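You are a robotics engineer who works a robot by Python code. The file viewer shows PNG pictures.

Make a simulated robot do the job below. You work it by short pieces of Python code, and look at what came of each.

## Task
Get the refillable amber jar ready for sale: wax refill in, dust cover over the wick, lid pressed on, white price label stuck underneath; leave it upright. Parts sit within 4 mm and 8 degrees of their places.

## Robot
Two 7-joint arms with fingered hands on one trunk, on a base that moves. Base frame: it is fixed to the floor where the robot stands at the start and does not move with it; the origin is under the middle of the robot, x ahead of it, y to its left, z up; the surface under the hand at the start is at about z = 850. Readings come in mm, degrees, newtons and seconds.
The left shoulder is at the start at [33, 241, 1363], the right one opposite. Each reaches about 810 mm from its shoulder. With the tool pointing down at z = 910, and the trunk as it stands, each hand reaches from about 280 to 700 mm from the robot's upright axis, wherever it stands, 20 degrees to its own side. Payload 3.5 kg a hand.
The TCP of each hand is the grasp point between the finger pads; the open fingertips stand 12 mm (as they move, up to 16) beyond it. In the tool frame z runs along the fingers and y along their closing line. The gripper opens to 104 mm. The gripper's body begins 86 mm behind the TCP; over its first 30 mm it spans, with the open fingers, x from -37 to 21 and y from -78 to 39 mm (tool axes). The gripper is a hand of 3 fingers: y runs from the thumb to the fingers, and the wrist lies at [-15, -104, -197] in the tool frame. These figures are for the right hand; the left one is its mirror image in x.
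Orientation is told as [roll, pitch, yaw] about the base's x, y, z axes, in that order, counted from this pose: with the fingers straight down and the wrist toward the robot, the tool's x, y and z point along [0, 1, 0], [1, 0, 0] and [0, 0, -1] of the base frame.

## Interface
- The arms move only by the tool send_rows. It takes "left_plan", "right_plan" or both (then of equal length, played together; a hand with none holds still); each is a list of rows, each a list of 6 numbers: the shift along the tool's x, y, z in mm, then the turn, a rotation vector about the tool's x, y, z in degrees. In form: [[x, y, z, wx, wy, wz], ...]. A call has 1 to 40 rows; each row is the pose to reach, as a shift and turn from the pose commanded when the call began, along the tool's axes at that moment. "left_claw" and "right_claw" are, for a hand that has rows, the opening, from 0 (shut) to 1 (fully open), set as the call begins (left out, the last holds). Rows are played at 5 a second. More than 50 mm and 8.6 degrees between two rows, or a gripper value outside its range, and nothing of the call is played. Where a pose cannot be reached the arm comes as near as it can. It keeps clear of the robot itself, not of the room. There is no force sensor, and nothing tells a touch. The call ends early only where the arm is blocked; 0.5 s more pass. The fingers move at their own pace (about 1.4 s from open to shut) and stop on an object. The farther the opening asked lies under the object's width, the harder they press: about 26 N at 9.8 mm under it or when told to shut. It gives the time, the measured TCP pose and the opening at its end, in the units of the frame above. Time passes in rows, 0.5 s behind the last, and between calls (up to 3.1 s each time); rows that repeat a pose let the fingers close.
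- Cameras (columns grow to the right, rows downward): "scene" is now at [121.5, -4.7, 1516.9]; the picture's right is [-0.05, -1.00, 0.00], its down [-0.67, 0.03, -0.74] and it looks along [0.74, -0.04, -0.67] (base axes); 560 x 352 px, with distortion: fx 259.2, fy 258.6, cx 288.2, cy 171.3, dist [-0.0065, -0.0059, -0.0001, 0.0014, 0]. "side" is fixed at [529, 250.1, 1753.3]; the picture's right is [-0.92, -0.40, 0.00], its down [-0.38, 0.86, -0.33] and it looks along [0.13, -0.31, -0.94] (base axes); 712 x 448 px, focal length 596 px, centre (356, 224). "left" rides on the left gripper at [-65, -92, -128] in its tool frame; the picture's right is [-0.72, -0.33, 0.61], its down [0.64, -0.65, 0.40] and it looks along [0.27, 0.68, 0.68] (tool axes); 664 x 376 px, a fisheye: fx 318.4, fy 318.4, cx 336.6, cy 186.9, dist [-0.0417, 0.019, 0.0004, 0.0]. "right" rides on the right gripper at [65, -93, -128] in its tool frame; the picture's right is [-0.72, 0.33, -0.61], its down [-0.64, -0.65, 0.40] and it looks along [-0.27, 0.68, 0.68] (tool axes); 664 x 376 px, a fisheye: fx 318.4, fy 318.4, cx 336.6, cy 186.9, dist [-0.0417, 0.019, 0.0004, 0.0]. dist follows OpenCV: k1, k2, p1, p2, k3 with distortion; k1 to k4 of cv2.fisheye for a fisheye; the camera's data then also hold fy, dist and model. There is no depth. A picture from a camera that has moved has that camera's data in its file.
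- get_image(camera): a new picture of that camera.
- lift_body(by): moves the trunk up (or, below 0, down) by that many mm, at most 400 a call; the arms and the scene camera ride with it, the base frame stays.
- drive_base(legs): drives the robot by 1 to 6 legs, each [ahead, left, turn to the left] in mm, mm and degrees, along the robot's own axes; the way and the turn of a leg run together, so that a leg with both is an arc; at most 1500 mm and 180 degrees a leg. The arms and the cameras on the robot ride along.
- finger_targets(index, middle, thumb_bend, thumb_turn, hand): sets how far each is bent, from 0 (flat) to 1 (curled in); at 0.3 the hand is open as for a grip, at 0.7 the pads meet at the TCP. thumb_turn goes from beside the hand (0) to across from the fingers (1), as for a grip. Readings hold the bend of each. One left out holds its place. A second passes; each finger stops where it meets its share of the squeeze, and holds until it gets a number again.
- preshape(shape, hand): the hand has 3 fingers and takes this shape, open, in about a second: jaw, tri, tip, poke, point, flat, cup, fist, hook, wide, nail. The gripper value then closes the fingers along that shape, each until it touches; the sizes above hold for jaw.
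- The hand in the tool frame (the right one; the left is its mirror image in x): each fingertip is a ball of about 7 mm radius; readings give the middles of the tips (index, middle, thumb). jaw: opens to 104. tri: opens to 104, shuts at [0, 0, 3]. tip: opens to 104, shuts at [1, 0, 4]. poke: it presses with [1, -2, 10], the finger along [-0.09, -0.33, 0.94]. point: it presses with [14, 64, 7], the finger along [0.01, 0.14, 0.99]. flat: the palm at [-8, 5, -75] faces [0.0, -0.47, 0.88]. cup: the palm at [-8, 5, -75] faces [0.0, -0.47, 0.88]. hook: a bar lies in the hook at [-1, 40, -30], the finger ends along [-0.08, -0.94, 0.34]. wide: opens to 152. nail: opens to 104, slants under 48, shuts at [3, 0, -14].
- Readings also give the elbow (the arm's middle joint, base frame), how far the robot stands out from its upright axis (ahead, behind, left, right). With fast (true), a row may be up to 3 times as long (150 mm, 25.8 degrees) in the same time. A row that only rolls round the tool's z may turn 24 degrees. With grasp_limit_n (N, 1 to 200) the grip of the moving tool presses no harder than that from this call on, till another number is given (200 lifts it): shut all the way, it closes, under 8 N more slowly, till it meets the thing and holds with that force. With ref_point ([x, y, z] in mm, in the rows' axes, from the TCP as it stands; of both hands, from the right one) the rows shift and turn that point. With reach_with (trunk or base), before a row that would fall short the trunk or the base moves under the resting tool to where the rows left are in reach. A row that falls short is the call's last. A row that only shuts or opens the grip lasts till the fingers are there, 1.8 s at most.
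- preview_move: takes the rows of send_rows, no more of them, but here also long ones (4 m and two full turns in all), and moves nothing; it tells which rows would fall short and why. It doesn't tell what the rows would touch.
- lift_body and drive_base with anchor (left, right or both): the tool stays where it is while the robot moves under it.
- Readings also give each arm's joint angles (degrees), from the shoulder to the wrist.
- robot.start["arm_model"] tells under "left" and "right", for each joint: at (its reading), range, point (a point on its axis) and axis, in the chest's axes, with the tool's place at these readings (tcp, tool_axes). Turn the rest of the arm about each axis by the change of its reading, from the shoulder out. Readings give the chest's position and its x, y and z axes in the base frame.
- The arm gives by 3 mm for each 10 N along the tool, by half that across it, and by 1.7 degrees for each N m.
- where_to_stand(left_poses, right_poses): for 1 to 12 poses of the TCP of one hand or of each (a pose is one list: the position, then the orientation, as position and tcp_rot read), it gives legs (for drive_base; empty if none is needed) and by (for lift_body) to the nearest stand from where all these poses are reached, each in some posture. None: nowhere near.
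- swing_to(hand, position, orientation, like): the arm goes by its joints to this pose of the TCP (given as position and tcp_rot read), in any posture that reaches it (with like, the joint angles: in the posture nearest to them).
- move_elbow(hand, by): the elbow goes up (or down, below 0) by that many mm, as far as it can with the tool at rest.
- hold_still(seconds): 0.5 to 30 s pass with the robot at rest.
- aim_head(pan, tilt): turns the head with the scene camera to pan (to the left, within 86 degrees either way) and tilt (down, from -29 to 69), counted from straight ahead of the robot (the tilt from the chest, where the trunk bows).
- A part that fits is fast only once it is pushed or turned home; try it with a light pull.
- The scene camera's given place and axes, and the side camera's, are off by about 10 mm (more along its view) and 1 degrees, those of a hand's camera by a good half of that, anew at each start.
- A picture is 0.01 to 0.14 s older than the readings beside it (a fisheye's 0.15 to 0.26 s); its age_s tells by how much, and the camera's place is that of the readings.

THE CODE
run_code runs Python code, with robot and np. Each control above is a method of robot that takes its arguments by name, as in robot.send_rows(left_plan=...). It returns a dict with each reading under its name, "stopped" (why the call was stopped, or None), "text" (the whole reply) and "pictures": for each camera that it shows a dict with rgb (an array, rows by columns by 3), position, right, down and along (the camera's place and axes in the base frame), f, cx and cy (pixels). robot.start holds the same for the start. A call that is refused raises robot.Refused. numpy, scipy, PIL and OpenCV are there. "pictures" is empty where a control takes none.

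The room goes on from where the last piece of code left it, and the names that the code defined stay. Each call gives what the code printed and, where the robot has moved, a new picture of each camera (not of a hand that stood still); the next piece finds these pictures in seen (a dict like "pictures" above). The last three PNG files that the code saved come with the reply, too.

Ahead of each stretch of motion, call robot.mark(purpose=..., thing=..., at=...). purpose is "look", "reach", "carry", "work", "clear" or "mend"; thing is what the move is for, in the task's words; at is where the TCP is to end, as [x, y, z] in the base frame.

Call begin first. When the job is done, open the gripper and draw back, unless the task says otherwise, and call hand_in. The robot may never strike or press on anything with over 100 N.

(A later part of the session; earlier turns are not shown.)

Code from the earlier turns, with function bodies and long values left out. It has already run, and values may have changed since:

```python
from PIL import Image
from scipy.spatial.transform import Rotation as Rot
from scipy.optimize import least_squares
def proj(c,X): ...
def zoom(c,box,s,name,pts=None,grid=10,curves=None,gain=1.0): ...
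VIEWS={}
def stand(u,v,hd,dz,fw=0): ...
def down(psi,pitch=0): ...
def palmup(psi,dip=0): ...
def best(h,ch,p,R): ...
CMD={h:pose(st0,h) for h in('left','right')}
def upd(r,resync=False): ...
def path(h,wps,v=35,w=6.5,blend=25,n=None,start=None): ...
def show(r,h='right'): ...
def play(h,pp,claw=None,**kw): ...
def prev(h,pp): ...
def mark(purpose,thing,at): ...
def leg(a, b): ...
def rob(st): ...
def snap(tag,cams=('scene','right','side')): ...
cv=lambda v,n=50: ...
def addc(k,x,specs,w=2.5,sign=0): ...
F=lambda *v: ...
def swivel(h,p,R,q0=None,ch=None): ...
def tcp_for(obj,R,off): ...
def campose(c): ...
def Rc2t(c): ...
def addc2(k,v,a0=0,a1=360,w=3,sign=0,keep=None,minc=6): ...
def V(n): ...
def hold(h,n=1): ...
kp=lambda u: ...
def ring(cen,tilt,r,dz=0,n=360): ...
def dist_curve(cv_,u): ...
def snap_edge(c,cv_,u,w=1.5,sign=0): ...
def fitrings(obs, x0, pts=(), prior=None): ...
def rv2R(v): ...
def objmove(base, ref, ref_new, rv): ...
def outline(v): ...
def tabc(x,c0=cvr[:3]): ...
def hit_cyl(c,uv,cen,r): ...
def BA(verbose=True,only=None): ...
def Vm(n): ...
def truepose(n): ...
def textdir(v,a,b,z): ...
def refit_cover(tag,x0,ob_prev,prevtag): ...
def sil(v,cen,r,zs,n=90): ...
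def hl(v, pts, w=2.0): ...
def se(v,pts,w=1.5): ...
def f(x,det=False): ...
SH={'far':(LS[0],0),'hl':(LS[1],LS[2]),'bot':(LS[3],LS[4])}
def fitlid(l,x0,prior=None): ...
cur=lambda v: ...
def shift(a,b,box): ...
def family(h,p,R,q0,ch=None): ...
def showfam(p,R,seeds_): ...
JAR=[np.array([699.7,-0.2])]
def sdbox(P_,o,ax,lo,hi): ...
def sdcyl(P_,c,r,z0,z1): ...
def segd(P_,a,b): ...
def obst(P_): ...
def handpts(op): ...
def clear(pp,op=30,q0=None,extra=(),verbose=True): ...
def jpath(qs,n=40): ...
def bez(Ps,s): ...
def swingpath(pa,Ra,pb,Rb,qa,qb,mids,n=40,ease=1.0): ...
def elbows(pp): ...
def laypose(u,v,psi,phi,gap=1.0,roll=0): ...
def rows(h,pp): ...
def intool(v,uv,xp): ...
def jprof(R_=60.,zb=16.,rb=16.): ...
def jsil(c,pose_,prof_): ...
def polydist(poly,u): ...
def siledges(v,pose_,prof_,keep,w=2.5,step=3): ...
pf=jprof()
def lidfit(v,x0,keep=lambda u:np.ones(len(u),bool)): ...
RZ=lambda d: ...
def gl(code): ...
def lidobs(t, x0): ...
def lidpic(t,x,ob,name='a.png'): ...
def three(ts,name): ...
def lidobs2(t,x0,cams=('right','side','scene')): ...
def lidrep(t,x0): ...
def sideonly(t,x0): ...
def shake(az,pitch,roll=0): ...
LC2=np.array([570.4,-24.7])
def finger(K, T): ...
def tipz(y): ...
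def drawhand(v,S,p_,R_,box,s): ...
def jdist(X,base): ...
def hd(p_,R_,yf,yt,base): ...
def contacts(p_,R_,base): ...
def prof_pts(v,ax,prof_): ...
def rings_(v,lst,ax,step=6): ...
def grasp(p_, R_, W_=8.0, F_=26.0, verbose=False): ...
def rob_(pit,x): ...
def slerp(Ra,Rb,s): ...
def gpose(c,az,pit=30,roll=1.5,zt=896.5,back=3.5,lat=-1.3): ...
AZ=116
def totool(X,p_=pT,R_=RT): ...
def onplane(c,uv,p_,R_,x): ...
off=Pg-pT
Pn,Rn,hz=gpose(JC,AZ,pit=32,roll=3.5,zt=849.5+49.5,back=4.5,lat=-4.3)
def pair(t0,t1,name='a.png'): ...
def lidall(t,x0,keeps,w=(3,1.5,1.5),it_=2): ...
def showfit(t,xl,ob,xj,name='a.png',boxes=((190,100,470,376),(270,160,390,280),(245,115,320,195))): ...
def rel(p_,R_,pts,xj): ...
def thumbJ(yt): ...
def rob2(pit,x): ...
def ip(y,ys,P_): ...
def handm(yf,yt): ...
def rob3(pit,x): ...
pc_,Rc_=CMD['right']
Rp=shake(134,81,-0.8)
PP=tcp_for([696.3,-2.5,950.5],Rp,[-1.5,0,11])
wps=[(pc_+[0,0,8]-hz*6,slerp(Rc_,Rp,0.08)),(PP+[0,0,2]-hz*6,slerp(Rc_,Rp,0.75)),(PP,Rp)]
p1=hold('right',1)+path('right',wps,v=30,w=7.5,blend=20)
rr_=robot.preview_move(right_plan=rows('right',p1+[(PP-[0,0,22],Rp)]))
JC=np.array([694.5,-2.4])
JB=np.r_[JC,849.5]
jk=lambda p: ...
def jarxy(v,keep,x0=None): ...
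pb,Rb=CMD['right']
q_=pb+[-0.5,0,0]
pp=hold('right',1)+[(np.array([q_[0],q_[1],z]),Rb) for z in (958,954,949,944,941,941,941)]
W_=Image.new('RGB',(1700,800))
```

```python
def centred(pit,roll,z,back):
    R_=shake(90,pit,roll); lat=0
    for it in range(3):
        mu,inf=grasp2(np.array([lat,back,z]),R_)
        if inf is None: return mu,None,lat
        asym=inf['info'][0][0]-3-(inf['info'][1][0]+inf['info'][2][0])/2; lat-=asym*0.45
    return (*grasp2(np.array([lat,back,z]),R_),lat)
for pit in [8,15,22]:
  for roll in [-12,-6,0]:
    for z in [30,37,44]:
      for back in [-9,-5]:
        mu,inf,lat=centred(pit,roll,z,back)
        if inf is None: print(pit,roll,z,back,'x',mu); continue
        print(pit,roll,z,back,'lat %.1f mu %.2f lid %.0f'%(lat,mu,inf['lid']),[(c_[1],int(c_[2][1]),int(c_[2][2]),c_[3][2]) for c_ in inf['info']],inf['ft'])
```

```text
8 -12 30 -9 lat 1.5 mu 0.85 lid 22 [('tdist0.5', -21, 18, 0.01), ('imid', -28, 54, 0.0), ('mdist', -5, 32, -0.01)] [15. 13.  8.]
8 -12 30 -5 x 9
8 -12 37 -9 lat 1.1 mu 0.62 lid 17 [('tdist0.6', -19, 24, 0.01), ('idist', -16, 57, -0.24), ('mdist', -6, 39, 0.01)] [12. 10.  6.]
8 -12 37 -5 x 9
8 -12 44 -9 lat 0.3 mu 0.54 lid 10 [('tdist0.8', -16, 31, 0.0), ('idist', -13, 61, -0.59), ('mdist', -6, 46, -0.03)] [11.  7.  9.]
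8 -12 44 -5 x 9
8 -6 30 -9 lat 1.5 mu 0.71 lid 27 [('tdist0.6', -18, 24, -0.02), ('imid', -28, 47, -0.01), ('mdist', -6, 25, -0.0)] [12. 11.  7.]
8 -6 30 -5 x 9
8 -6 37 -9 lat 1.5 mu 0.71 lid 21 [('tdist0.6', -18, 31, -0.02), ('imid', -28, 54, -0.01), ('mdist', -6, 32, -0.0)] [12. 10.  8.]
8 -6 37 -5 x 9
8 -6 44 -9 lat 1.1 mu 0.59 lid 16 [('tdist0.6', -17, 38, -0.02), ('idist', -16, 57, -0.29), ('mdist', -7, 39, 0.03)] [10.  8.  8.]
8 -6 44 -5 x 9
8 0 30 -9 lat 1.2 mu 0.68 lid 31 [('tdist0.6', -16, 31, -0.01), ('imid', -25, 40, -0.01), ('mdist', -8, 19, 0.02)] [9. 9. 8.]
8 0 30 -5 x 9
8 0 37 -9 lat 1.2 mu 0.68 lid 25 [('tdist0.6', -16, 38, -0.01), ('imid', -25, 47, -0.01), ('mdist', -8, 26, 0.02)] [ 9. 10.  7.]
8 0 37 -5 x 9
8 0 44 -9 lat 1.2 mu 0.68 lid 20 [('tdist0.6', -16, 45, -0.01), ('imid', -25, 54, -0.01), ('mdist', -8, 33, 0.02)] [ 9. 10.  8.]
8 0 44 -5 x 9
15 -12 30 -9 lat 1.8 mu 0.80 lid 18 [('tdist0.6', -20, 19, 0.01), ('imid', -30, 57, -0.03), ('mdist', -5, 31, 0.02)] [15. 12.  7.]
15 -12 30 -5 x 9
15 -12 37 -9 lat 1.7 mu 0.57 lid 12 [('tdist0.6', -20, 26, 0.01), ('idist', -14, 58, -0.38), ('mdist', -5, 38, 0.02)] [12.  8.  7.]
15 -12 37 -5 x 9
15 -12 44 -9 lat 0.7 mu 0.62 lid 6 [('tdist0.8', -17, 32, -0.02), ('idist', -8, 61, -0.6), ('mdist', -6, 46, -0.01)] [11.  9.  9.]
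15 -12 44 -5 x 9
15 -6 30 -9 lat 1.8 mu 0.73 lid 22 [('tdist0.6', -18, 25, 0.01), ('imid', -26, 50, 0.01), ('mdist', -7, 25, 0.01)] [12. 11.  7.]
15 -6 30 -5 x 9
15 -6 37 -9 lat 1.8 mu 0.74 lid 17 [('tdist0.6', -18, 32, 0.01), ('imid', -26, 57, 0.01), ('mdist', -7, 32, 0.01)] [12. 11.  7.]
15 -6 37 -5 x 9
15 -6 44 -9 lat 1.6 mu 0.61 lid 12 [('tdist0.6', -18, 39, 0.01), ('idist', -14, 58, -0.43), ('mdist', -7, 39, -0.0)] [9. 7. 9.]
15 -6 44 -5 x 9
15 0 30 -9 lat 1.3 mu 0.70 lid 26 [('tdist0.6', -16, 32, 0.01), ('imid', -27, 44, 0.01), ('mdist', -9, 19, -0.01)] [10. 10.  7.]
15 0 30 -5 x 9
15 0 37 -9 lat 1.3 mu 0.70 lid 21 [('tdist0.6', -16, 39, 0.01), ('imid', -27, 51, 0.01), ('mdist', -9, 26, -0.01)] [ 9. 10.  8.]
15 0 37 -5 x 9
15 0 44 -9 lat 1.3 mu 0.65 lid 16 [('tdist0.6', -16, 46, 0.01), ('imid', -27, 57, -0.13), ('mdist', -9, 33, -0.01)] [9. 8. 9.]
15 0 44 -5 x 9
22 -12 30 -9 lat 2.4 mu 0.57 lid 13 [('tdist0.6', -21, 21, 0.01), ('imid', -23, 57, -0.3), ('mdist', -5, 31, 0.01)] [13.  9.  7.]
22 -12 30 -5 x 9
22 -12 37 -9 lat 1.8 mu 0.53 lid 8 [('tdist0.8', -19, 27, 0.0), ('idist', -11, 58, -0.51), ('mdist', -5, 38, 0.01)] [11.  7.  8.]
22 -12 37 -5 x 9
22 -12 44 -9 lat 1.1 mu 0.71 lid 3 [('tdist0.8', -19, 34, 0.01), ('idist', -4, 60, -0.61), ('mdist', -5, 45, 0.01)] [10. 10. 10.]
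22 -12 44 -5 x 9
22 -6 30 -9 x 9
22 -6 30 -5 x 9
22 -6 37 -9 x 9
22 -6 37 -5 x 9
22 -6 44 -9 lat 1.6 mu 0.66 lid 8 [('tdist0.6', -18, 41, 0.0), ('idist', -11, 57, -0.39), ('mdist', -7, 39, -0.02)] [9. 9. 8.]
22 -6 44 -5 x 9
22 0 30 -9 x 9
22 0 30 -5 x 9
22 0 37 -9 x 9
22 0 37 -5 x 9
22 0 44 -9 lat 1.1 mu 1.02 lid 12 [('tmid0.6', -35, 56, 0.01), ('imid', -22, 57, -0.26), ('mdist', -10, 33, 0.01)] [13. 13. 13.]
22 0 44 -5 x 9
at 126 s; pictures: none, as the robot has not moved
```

```python
for cand in [(12,-4,41,-8.5),(12,-4,41,-7),(12,-6,41,-8.5),(12,-4,38,-8.5),(14,-5,42,-8.5)]:
    mu,inf,lat=centred(*cand); print(cand,round(lat,1),round(mu,2),inf and inf['lid'],inf and [(c_[0],c_[1],int(c_[2][1]),int(c_[2][2]),c_[3][2]) for c_ in inf['info']])
pc_,Rc_=CMD['right']
for az in [112,120,128]:
    Pg,Rs,hz=gpose(JC,az,pit=13,roll=-5,zt=849.5+41.5,back=8.5,lat=1.3); Pl=Pg+np.r_[LC2-JC,0]
    st=(np.array([pc_[0],pc_[1],962.]),Rc_)
    wps=[(st[0]+[0,0,-1]-hz*3,slerp(Rc_,Rs,0.2)),(Pg-hz*12+[0,0,30],slerp(Rc_,Rs,0.75)),(Pg-hz*12+[0,0,6],Rs),(Pg-hz*3,Rs)]
    p1=path('right',wps,v=30,w=7.5,blend=20,start=st); p2=path('right',[(Pl+[0,0,14],Rs)],start=(Pg+[0,0,14],Rs))+[(Pl-[0,0,5],Rs)]
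    print(az,[round(hd(p_,R_,83,83,JB)[0].min()) for p_,R_ in p1])
    w1,q1=clear(p1,150,verbose=False); w2,q2=clear(p2,120,q0=q1,verbose=False)
    print('  elb',elbows(p1+p2)[:,0].max(),{k:v[0] for k,v in w1.items()},q1.round(0),[v[0] for v in w2.values()],q2.round(0))
    prev('right',[st]+p1+p2)
```

```text
(12, -4, 41, -8.5) 1.6 0.62 17.2 [(np.float64(67.0), 'tdist0.6', -17, 38, -0.01), (np.float64(66.0), 'imid', -27, 57, -0.11), (np.float64(62.0), 'mdist', -6, 34, 0.01)]
(12, -4, 41, -7) 1.2 9 None None
(12, -6, 41, -8.5) 1.6 0.56 15.6 [(np.float64(67.0), 'tdist0.6', -18, 36, -0.02), (np.float64(66.0), 'imid', -23, 57, -0.3), (np.float64(62.0), 'mdist', -6, 36, -0.02)]
(12, -4, 38, -8.5) 1.6 0.68 19.2 [(np.float64(67.0), 'tdist0.6', -17, 35, -0.01), (np.float64(66.0), 'imid', -27, 55, -0.01), (np.float64(62.0), 'mdist', -6, 31, 0.01)]
(14, -5, 42, -8.5) 1.6 0.55 14.6 [(np.float64(67.0), 'tdist0.6', -17, 38, -0.01), (np.float64(66.0), 'imid', -23, 58, -0.36), (np.float64(62.0), 'mdist', -6, 36, 0.0)]
112 [38, 36, 34, 27, 22, 18, 17, 18, 15, 11, 9, 4]
row 11 ik err 3.4786053788460585
row 6 ik err 6.4999149441858375
  elb 544.0 {'wall': 13, 'table': 16, 'jar': 11, 'disp': 153, 'card': 139, 'brace': 158} [-12.   2.  -7.  97. -90. -27. 172.] [68, 11, -48, 150, 104, 57] [ -5.   1. -32.  90. -90. -52. 172.]
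20 right hand would fall short: row 20 (row 20: joint 7 at its end (1 is at the shoulder); short by 5.0 mm and 0.0 degrees; another posture of the arm reaches the last pose; with reach_with the robot looks for a place from which the rows are in reach)
right fingertips at the last pose, as now bent (base frame): [[606.0, -13.0, 894.0], [608.0, -17.0, 877.0], [536.0, -45.0, 882.0]]
120 [38, 37, 34, 28, 22, 18, 16, 17, 15, 11, 9, 4]
  elb 549.0 {'wall': 8, 'table': 16, 'jar': 11, 'disp': 153, 'card': 140, 'brace': 158} [-10. -18.  19.  97. -76.  10. 141.] [65, 10, -40, 141, 121, 59] [-14. -20.  -3.  92.  42.  16.  18.]
20 right hand would fall short: row 13, 14, 15, 16, 17, 18, 19, 20 (row 13: the arm would meet the robot's body; short by 11.0 mm and 3.0 degrees; another posture of the arm reaches the last pose; with reach_with the robot looks for a place from which the rows are in reach)
right fingertips at the last pose, as now bent (base frame): [[604.0, -8.0, 894.0], [607.0, -12.0, 877.0], [540.0, -49.0, 882.0]]
128 [38, 37, 35, 28, 22, 18, 16, 17, 15, 11, 9, 4]
  elb 554.0 {'wall': 3, 'table': 16, 'jar': 11, 'disp': 152, 'card': 140, 'brace': 161} [-12.   1.   6.  97. -38.   3. 119.] [64, 11, -47, 132, 140, 64] [-13. -23.   6.  94. -43.   9. 100.]
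20 right hand would fall short: row 20 (row 20: joint 7 at its end (1 is at the shoulder); short by 5.0 mm and 0.0 degrees; another posture of the arm reaches the last pose; with reach_with the robot looks for a place from which the rows are in reach)
right fingertips at the last pose, as now bent (base frame): [[601.0, -3.0, 894.0], [604.0, -7.0, 877.0], [543.0, -53.0, 882.0]]
at 126 s; pictures: scene, side
```

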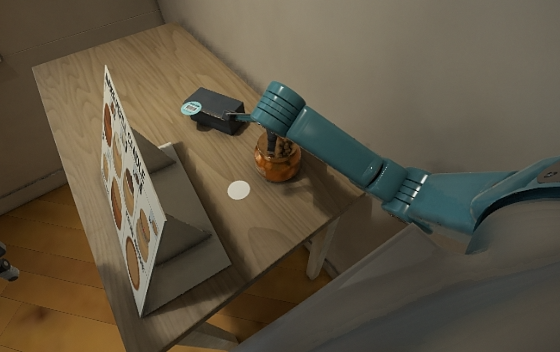

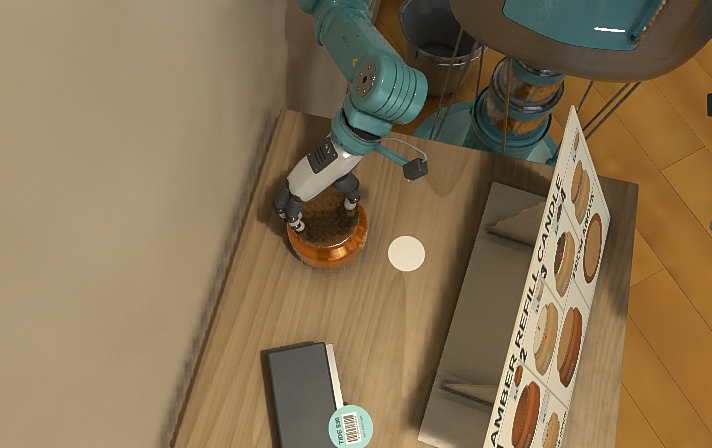

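```python
for cand in [(18,-7,40,-9),(18,-7,42,-9),(20,-7,41,-9.5),(20,-8,39,-9.5),(20,-5,42,-9.5),(22,-8,40,-10)]:
    mu,inf,lat=centred(*cand); print(cand,round(lat,1),round(mu,2),inf and inf['lid'],inf and [(float(c_[0]),c_[1],int(c_[2][1]),int(c_[2][2]),c_[3][2]) for c_ in inf['info']])
    m2,i2_=grasp2(np.array([lat,cand[3],cand[2]+9]),shake(90,cand[0],cand[1])); print('     +9:',round(m2,2),i2_ and i2_['lid'])
def plan(az,pit,roll,z,back,lat=1.6):
    Pg,Rs,hz=gpose(JC,az,pit=pit,roll=roll,zt=849.5+z,back=back,lat=lat); Pl=Pg+np.r_[LC2-JC,0]
    st=(np.array([pc_[0],pc_[1],962.]),Rc_)
    wps=[(st[0]+[0,0,-1]-hz*3,slerp(Rc_,Rs,0.2)),(Pg-hz*12+[0,0,30],slerp(Rc_,Rs,0.75)),(Pg-hz*10+[0,0,6],Rs),(Pg-hz*2,Rs)]
    p1=path('right',wps,v=30,w=7.5,blend=20,start=st); p2=[(Pg+[0,0,14],Rs)]+path('right',[(Pl+[0,0,14],Rs)],start=(Pg+[0,0,14],Rs))+[(Pl-[0,0,5],Rs)]
    return st,p1,p2,Pg,Rs,hz
for pit in [18,22]:
  for az in [108,114,120,126,132,138]:
    st,p1,p2,Pg,Rs,hz=plan(az,pit,-7,41,9.5)
    w1,q1=clear(p1,150,verbose=False); w2,q2=clear(p2,120,q0=q1,verbose=False)
    t_=robot.preview_move(right_plan=rows('right',[st]+p1+p2))['text'].split('\n')[0][:150]
    print(pit,az,'elb',elbows(p1+p2)[:,0].max(),w1['wall'][0],w1['table'][0],w2['table'][0],q1.round(0),q2.round(0),t_)
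```

```text
(18, -7, 40, -9) 1.6 0.63 12.1 [(67.0, 'tdist0.6', -19, 35, 0.01), (66.0, 'idist', -16, 57, -0.16), (62.0, 'mdist', -7, 36, 0.0)]
     +9: 0.8 5.2
(18, -7, 42, -9) 1.6 0.61 11.0 [(67.0, 'tdist0.6', -19, 37, 0.01), (66.0, 'idist', -14, 57, -0.36), (62.0, 'mdist', -7, 38, 0.0)]
     +9: 0.76 3.9
(20, -7, 41, -9.5) 1.8 0.65 10.8 [(67.0, 'tdist0.6', -19, 36, -0.02), (66.0, 'idist', -14, 57, -0.2), (61.5, 'mdist', -7, 37, -0.02)]
     +9: 0.87 4.2
(20, -8, 39, -9.5) 1.8 0.64 11.4 [(67.0, 'tdist0.6', -20, 33, -0.01), (66.5, 'idist', -16, 57, -0.24), (61.5, 'mdist', -7, 36, -0.02)]
     +9: 0.83 4.5
(20, -5, 42, -9.5) 1.8 0.65 11.4 [(67.0, 'tdist0.6', -19, 39, 0.0), (65.5, 'idist', -16, 57, -0.17), (61.5, 'mdist', -8, 36, -0.01)]
     +9: 0.94 4.9
(22, -8, 40, -10) 1.9 0.61 9.8 [(66.5, 'tdist0.8', -18, 34, -0.02), (66.0, 'idist', -13, 57, -0.25), (61.5, 'mdist', -7, 37, -0.01)]
     +9: 0.82 3.5
18 108 elb 541.0 16 22 18 [ -9.  12. -20.  99. -76. -46. 164.] [ -5.  -2. -31.  90. -88. -55. 165.] every row is in reach
18 114 elb 545.0 12 22 18 [-12.   9. -11. 100. -77. -31. 161.] [ -9.  -4. -24.  93. -92. -42. 164.] every row is in reach
18 120 elb 550.0 7 22 18 [-13.  -1.   2. 100. -71. -10. 146.] [ -13.  -11.  -12.   96. -100.  -23.  164.] every row is in reach
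18 126 elb 555.0 2 22 18 [-13.   3.   3. 100. -46.  -5. 124.] [-15. -23.   4.  97. -20.   3.  72.] every row is in reach
18 132 elb 560.0 -3 22 18 [-12.  10.   0.  99. -26.  -3. 110.] [-14. -13.  -1.  98. -40.  -0. 101.] every row is in reach
18 138 elb 565.0 -8 22 18 [-11.  19.  -4.  97.  -9.  -0. 100.] [-12.  -3.  -7.  98. -22.  -2.  91.] every row is in reach
22 108 elb 540.0 17 22 18 [ -8.  14. -21. 102. -68. -48. 155.] [ -5.  -1. -32.  93. -82. -57. 157.] every row is in reach
22 114 elb 545.0 12 22 18 [-11.  11. -14. 103. -66. -36. 150.] [ -9.  -2. -26.  96. -83. -45. 154.] every row is in reach
22 120 elb 549.0 8 22 18 [-13.   7.  -6. 103. -59. -22. 139.] [-13.  -8. -15.  98. -84. -28. 148.] every row is in reach
22 126 elb 555.0 2 22 18 [-13.   8.  -2. 103. -42. -14. 123.] [-15. -19.  -2. 100. -68.  -7. 122.] every row is in reach
22 132 elb 560.0 -3 22 18 [-13.  14.  -2. 102. -25. -10. 110.] [-14. -10.  -5. 101. -42.  -8. 103.] every row is in reach
22 138 elb 566.0 -9 22 18 [-11.  21.  -5. 100.  -9.  -6.  99.] [-12.  -1.  -8. 101. -23.  -9.  91.] every row is in reach
at 126 s; pictures: scene, side
```

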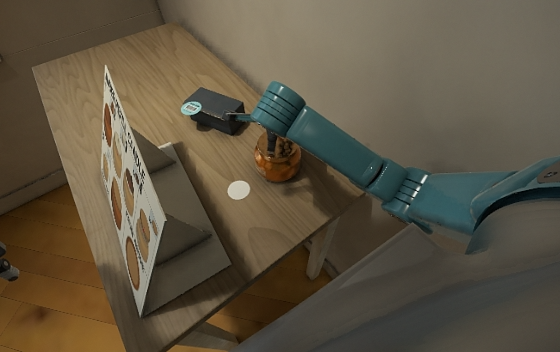

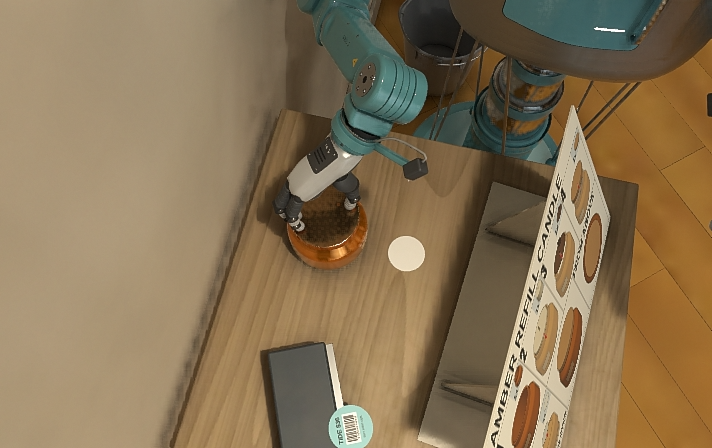

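```python
AZ=113
Pg,Rs,hz=gpose(JC,AZ,pit=20,roll=-7,zt=849.5+40,back=9.5,lat=1.8)
Pg=Pg+off*[1,1,0.6]   # the arm settles about 1 mm low in this posture
st=(np.array([pc_[0],pc_[1],961.]),Rc_)
wps=[(st[0]+[0,0,-1]-hz*3,shake(120,70,-2)),(Pg-hz*11+[0,0,30],shake(114,36,-5.5)),(Pg-hz*9+[0,0,6],Rs),(Pg-hz*1.5,Rs)]
p1=path('right',wps,v=30,w=7.5,blend=20,start=st)
print([round(hd(p_,R_,83,83,JB)[0].min()) for p_,R_ in p1],elbows(p1)[:,0].max()); clear(p1,150)
rr_=robot.preview_move(right_plan=rows('right',[st]+p1)); assert 'fall short' not in rr_['text']
mark('reach','amber jar',Pg)
r=play('right',[(np.array([pc_[0],pc_[1],z]),Rc_) for z in (950,961)])
r=play('right',p1,claw=1.0)
o=snap('48')
print(jarxy('side48',lambda p:(p[0]>305 and p[1]>252)))
p48,R48=campose(VIEWS['right48'][1]); print(p48)
x=np.array([695.8,-3.4,942,0,0.])
i1=drawhand('side48',handm(83,83)[::2],p48,R48,(255,130,400,280),5.4); i2=zoom(V('right48'),(180,60,480,376),2.6,None,gain=1.3,curves=[proj(V('right48'),ring(x[:3],x[3:],*SH[k]))[::4] for k in ('far','bot')]+rings_('right48',[(11,60),(57.5,60)],JC,4))
W_=Image.new('RGB',(i1.width+i2.width,max(i1.height,i2.height))); W_.paste(i1,(0,0)); W_.paste(i2,(i1.width,0)); W_.save('a.png')
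```

```text
[37, 37, 35, 29, 21, 17, 15, 16, 10, 8, 2] 534.0
{'wall': (23, 0, 12), 'table': (21, 10, 2), 'jar': (10, 10, 5), 'disp': (154, 0, 0), 'card': (138, 0, 10), 'brace': (158, 10, 2)} [ -9.  16. -19. 101. -70. -41. 159.]
t 127.4 stopped None | right [695.2  -1.2 961.8] uv [470.42 204.73 961.8 ] rot [9.1, -0.3, 44.9] w 64.2 err [-0.75  1.49  0.8 ] [ 0.19 -0.05  0.11]
   q [26.7, 22.4, -27.1, 114.3, -4.4, -107.0, 75.9] elbow [ 536. -111. 1028.] tips [[6.1, 36.9, 4.4], [-10.4, 43.7, 6.2], [0.0, -36.9, 2.7]] bend [0.47, 0.42, 0.47, 0.99] chest [487.4, -482.0, 1283.3]
t 130.0 stopped None | right [700.9 -13.1 889.5] uv [473.89 192.   889.5 ] rot [69.9, -6.6, 25.5] w 151.8 err [-0.22 -1.36 -0.72] [ 0.04 -0.01  0.1 ]
   q [-9.2, 16.7, -20.3, 101.7, -69.5, -42.1, 159.6] elbow [ 492. -281.  994.] tips [[6.7, 81.5, -14.0], [-10.5, 82.7, -12.9], [-0.1, -84.0, -14.9]] bend [0.14, 0.16, 0.0, 1.0] chest [487.3, -481.8, 1283.3]
(array([694.78,  -1.71]), np.float64(0.49), 21)
[700.29 -12.01 891.08]
at 130 s; pictures: scene, right, side, a.png
```

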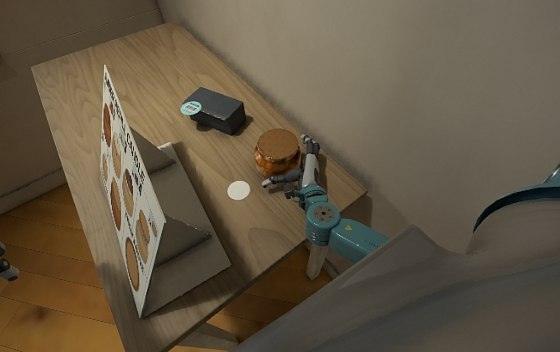

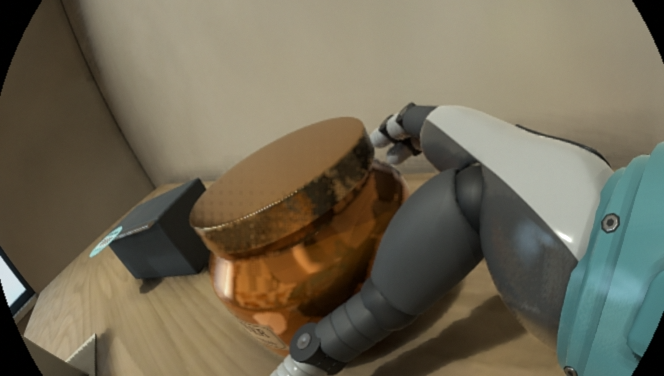

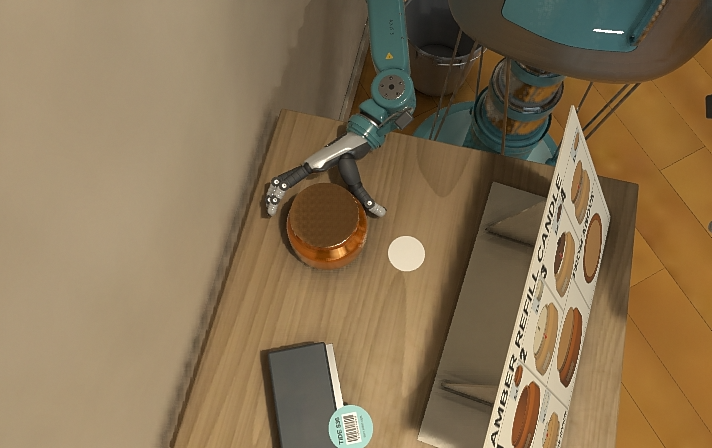

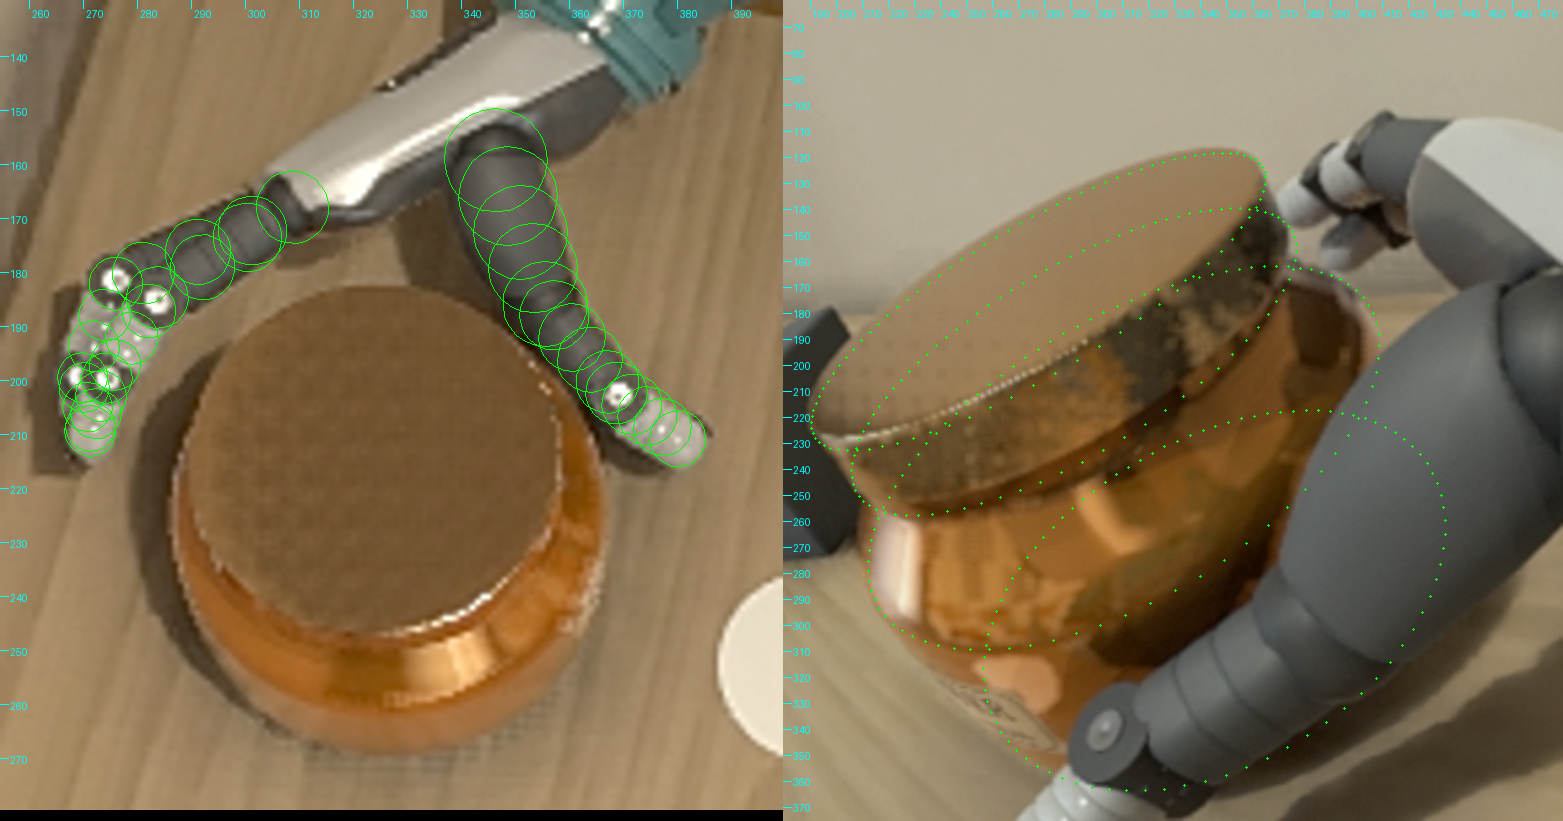

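```python
pb,Rb=CMD['right']; hy=np.array([np.sin(np.radians(AZ)),-np.cos(np.radians(AZ)),0])
PG=pb+hz*2.2-hy*0.8+[0,0,-0.7]; RG=Rb
mark('reach','amber jar',PG)
r=play('right',[(PG,RG)]*5,claw=0.3)
o=snap('49')
print(jarxy('side49',lambda p:(p[0]>305 and p[1]>252)))
p49,R49=campose(VIEWS['right49'][1]); print(p49)
i1=zoom(V('side49'),(255,130,400,280),5.4,None,gain=1.3); i2=zoom(V('right49'),(180,60,480,376),2.6,None,gain=1.3)
W_=Image.new('RGB',(i1.width+i2.width,max(i1.height,i2.height))); W_.paste(i1,(0,0)); W_.paste(i2,(i1.width,0)); W_.save('a.png')
```

```text
t 131.5 stopped None | right [700.6 -11.8 890.1] uv [473.83 193.33 890.1 ] rot [69.9, -6.8, 25.3] w 110.8 err [ 1.08 -1.77  0.58] [ 0.13 -0.19 -0.1 ]
   q [-9.0, 16.5, -20.3, 101.6, -69.6, -42.4, 159.4] elbow [ 493. -282.  994.] tips [[6.4, 57.8, 1.6], [-10.4, 55.8, 3.8], [0.6, -70.7, -4.1]] bend [0.32, 0.33, 0.01, 0.98] chest [487.6, -482.1, 1283.3]
(array([690.13,  -1.93]), np.float64(0.6), 20)
[701.66 -11.22 889.91]
at 132 s; pictures: scene, right, side, a.png
```

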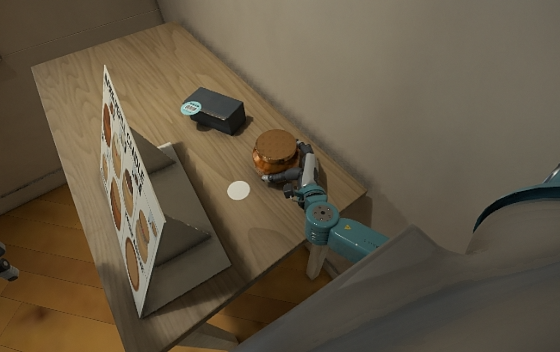

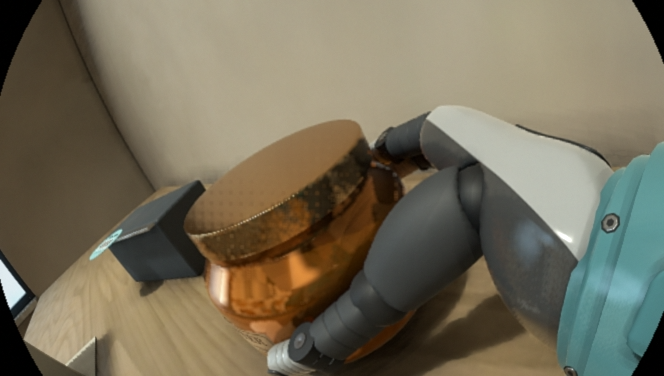

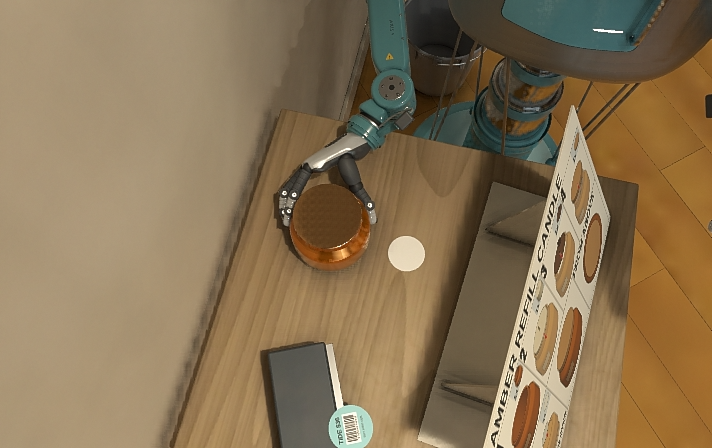

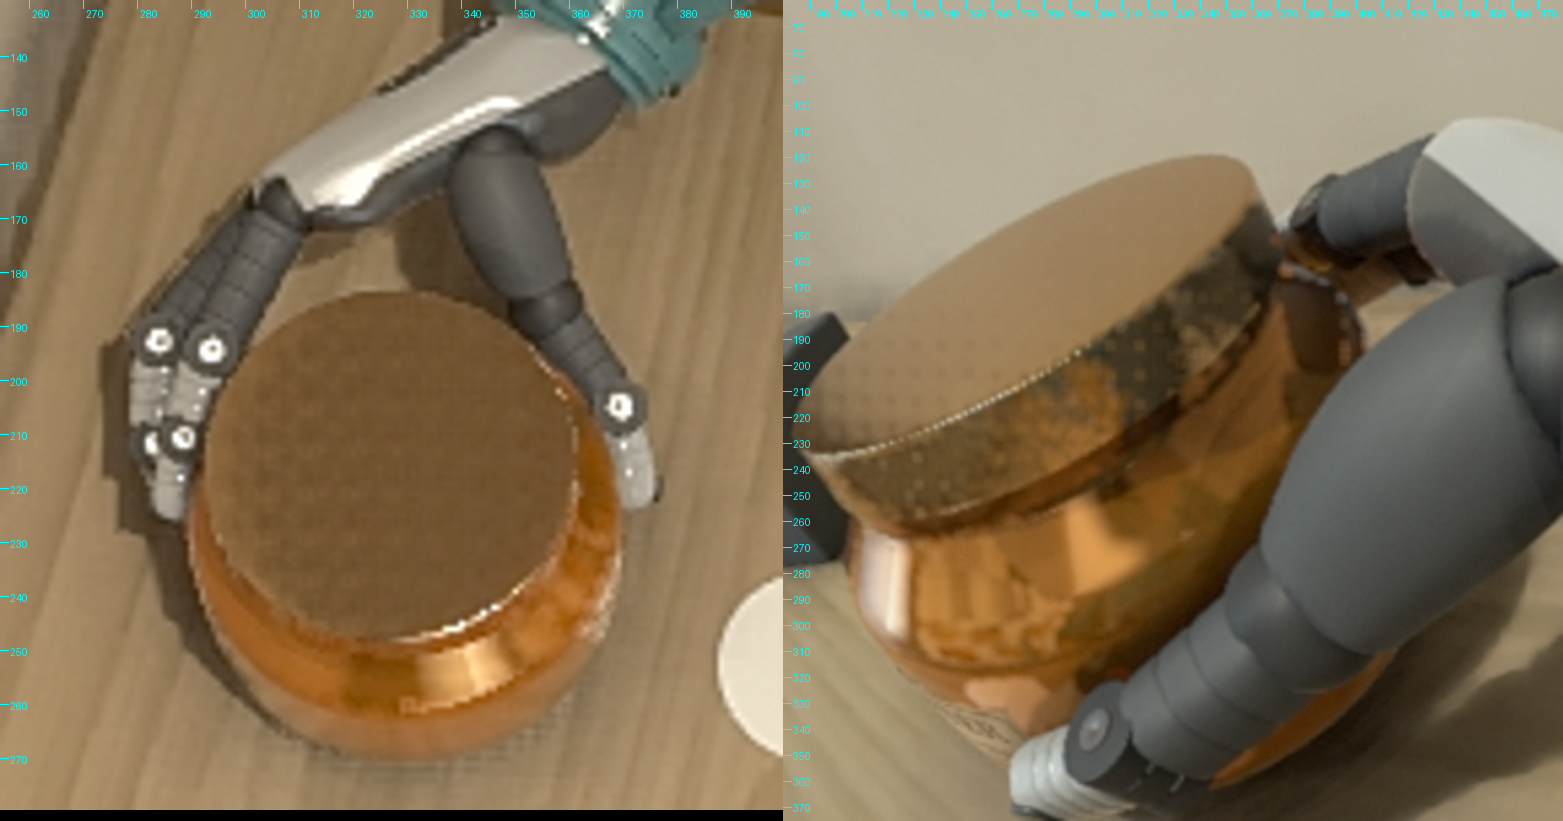

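```python
mark('carry','amber jar onto the white price label',PG+[570.4-690.1,-24.7+1.9,0])
pp=[(PG+[0,0,z],RG) for z in (1.5,4.5,8.5,11.5,13)]
r=play('right',pp)
o=snap('50')
kp_={'right':lambda q:(q[:,1]<(222-(q[:,0]-185)*0.55))&(q[:,0]<357),'side':lambda q:(q[:,1]<200)&(q[:,0]>305)&(q[:,0]<345),'scene':lambda q:(q[:,1]<143)&(q[:,0]<292)}
def pair(t0,t1,name='a.png',bx=((170,90,450,376),(270,160,390,280),(245,115,320,195))):
    W_=Image.new('RGB',(1680,1430))
    for i,t in enumerate((t0,t1)):
        W_.paste(zoom(V('right%d'%t),bx[0],2.5,None,gain=1.3),(0,715*i))
        W_.paste(zoom(V('side%d'%t),bx[1],4.5,None,gain=1.3),(700,715*i))
        W_.paste(zoom(V('scene%d'%t),bx[2],5.8,None,gain=1.5),(1240,715*i))
    W_.save(name)
pair(49,50)
```

```text
t 133.6 stopped None | right [696.9  -9.3 902.6] uv [470.64 196.46 902.6 ] rot [69.6, -6.7, 25.5] w 105.2 err [-2.62  0.73  0.08] [-0.18 -0.22  0.07]
   q [-9.2, 16.8, -20.1, 104.6, -66.1, -43.2, 155.0] elbow [ 494. -279.  990.] tips [[5.8, 57.6, 2.9], [-11.9, 54.3, 4.9], [-1.3, -70.8, -2.8]] bend [0.32, 0.33, 0.1, 0.97] chest [488.1, -481.6, 1283.4]
at 134 s; pictures: scene, right, side, a.png
```

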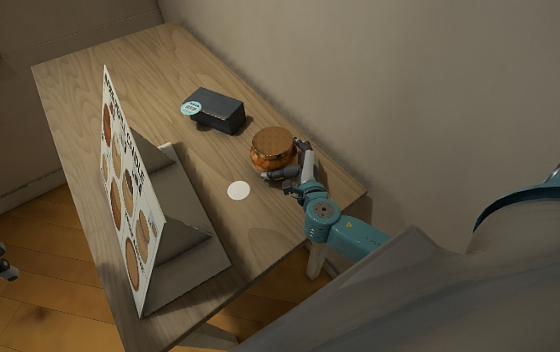

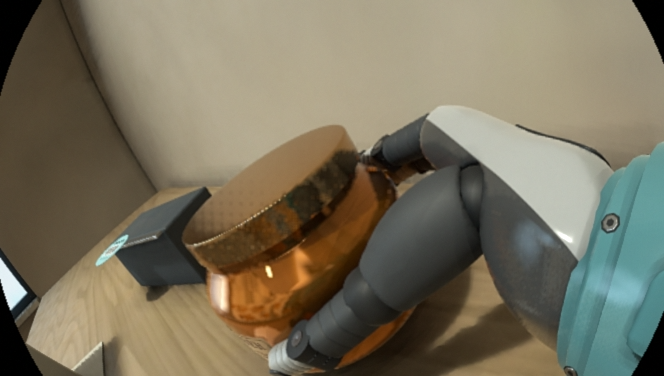

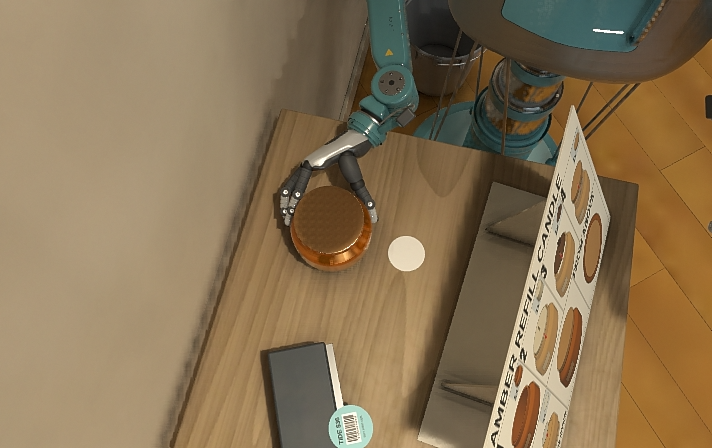

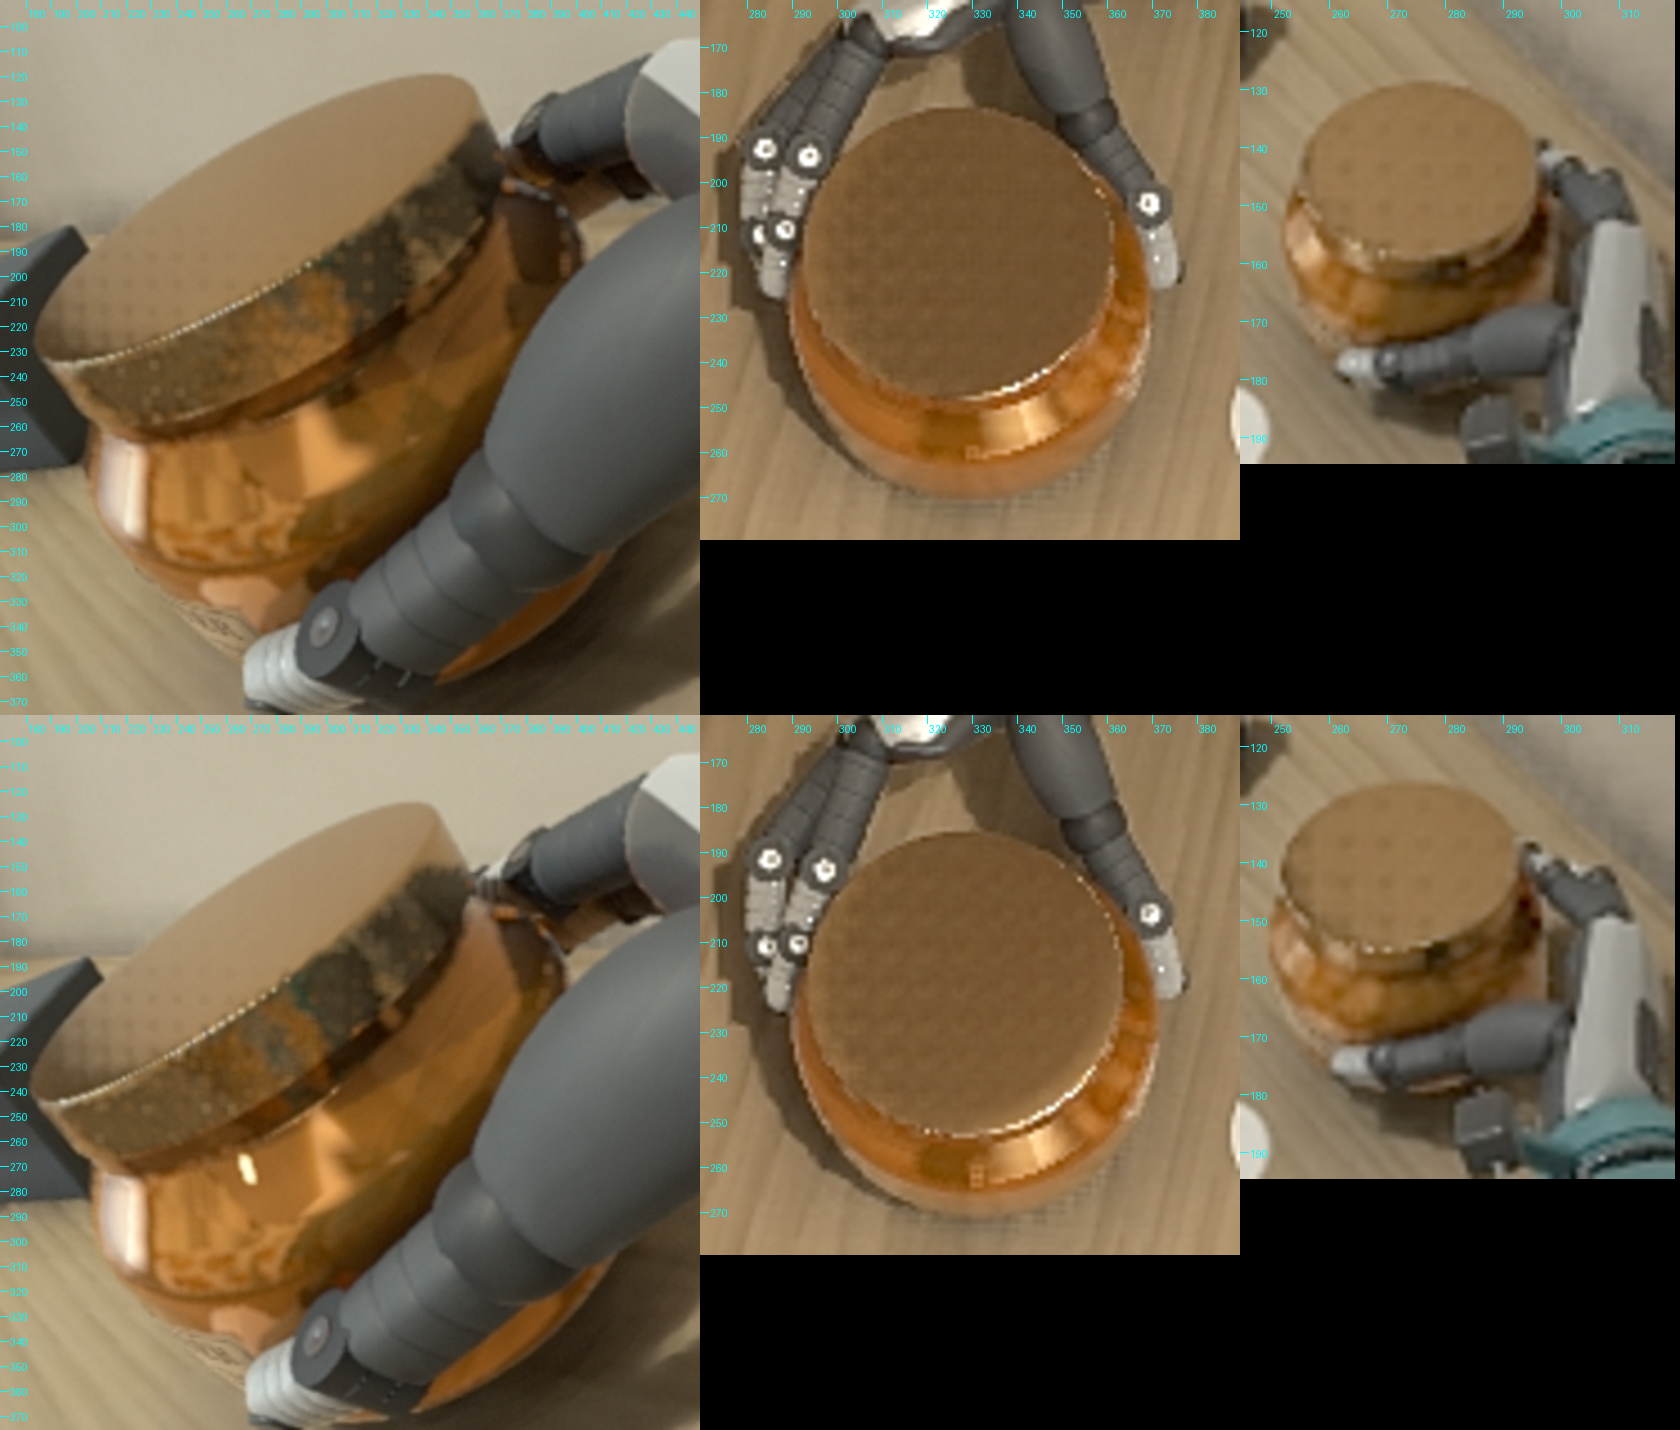

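```python
def jarfit(t,x0,kr=None,name='a.png',boxes=None,ks=None,kc=None):
    x=np.array(x0,float)
    for it,ww in enumerate([(6,2.5,2),(3,1.5,1.5),(2,1.2,1.2)]):
        ob=[]
        v='right%d'%t; c=V(v); q=proj(c,ring(x[:3],x[3:],*SH['far']))[:-1:5]; cen=q.mean(0); u1=np.array([0.83,-0.56]); s_=(q-cen)@u1; n_=(q-cen)@np.array([0.56,0.83])
        ob.append((v,'far',se(v,q[(n_<-6)&(s_>-85)],w=ww[0])))
        q=proj(c,ring(x[:3],x[3:],*SH['hl']))[:-1:4]; s_=(q-cen)@u1; n_=(q-cen)@np.array([0.56,0.83]); qq=q[(n_>0)&(s_<0)&(s_>-85)]; qq=qq[np.argsort(qq[:,0])]; ob.append((v,'hl',hl(v,qq,w=ww[0])))
        v='side%d'%t; c=V(v); q=proj(c,ring(x[:3],x[3:],*SH['far']))[:-1:6]; d_=q-q.mean(0); ob.append((v,'far',se(v,q[(d_[:,1]<-15)&(d_[:,0]<12)&(d_[:,0]>-24)],w=ww[1])))
        q=proj(c,ring(x[:3],x[3:],*SH['hl']))[:-1:6]; d_=q-q.mean(0); m_=(d_[:,1]>-5)&(d_[:,0]>-5); qq=q[m_][np.argsort(np.arctan2(d_[m_,1],d_[m_,0]))]; ob.append((v,'hl',hl(v,qq,w=ww[1])))
        v='scene%d'%t; c=V(v); q=proj(c,ring(x[:3],x[3:],*SH['far']))[:-1:9]; d_=q-q.mean(0); ob.append((v,'far',se(v,q[(d_[:,1]<-3)&(d_[:,0]<16)],w=ww[2])))
        x,e,sd=fitrings([(v,*SH[k],u) for v,k,u in ob],x)
    ax_=Rot.from_rotvec([x[3],x[4],0],degrees=True).apply([0,0,1.]); xj=np.r_[x[:3]-92.5*ax_-LOFF,x[3:]]; tilt=np.degrees(np.arccos(ax_[2]))
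    print(t,'lid',x.round(2),'rms',round(e,2),sd.round(2),'| bottom',xj[:3].round(1),'tilt %.1f toward %.0f'%(tilt,np.degrees(np.arctan2(ax_[1],ax_[0]))),'low edge z %.1f'%(xj[2]-52*np.sin(np.radians(tilt))))
    if name:
        cs=proj(V('side%d'%t),xj[:3]+45*ax_)[0].astype(int); cc=proj(V('scene%d'%t),xj[:3]+45*ax_)[0].astype(int)
        showfit(t,x,ob,xj,name,boxes=((170,95,450,375),(cs[0]-60,cs[1]-65,cs[0]+60,cs[1]+65),(cc[0]-38,cc[1]-45,cc[0]+38,cc[1]+40)))
    return x,xj
LOFF=np.array([1.0,-1.0,0])
F49=jarfit(49,[691.3,-2.8,942,0,0],name='b.png'); F50=jarfit(50,[686,5,949,-6,-4])
```

```text
49 lid [691.92  -2.72 942.47  -0.15  -0.48] rms 0.46 [0.24 0.25 0.1  0.11 0.11] | bottom [691.7  -2.  850. ] tilt 0.5 toward 163 low edge z 849.5
50 lid [687.12   4.83 951.06  -7.64  -4.18] rms 0.78 [0.24 0.32 0.12 0.14 0.14] | bottom [692.8  -6.5 859.6] tilt 8.7 toward 119 low edge z 851.8
at 134 s; pictures: b.png, a.png
```

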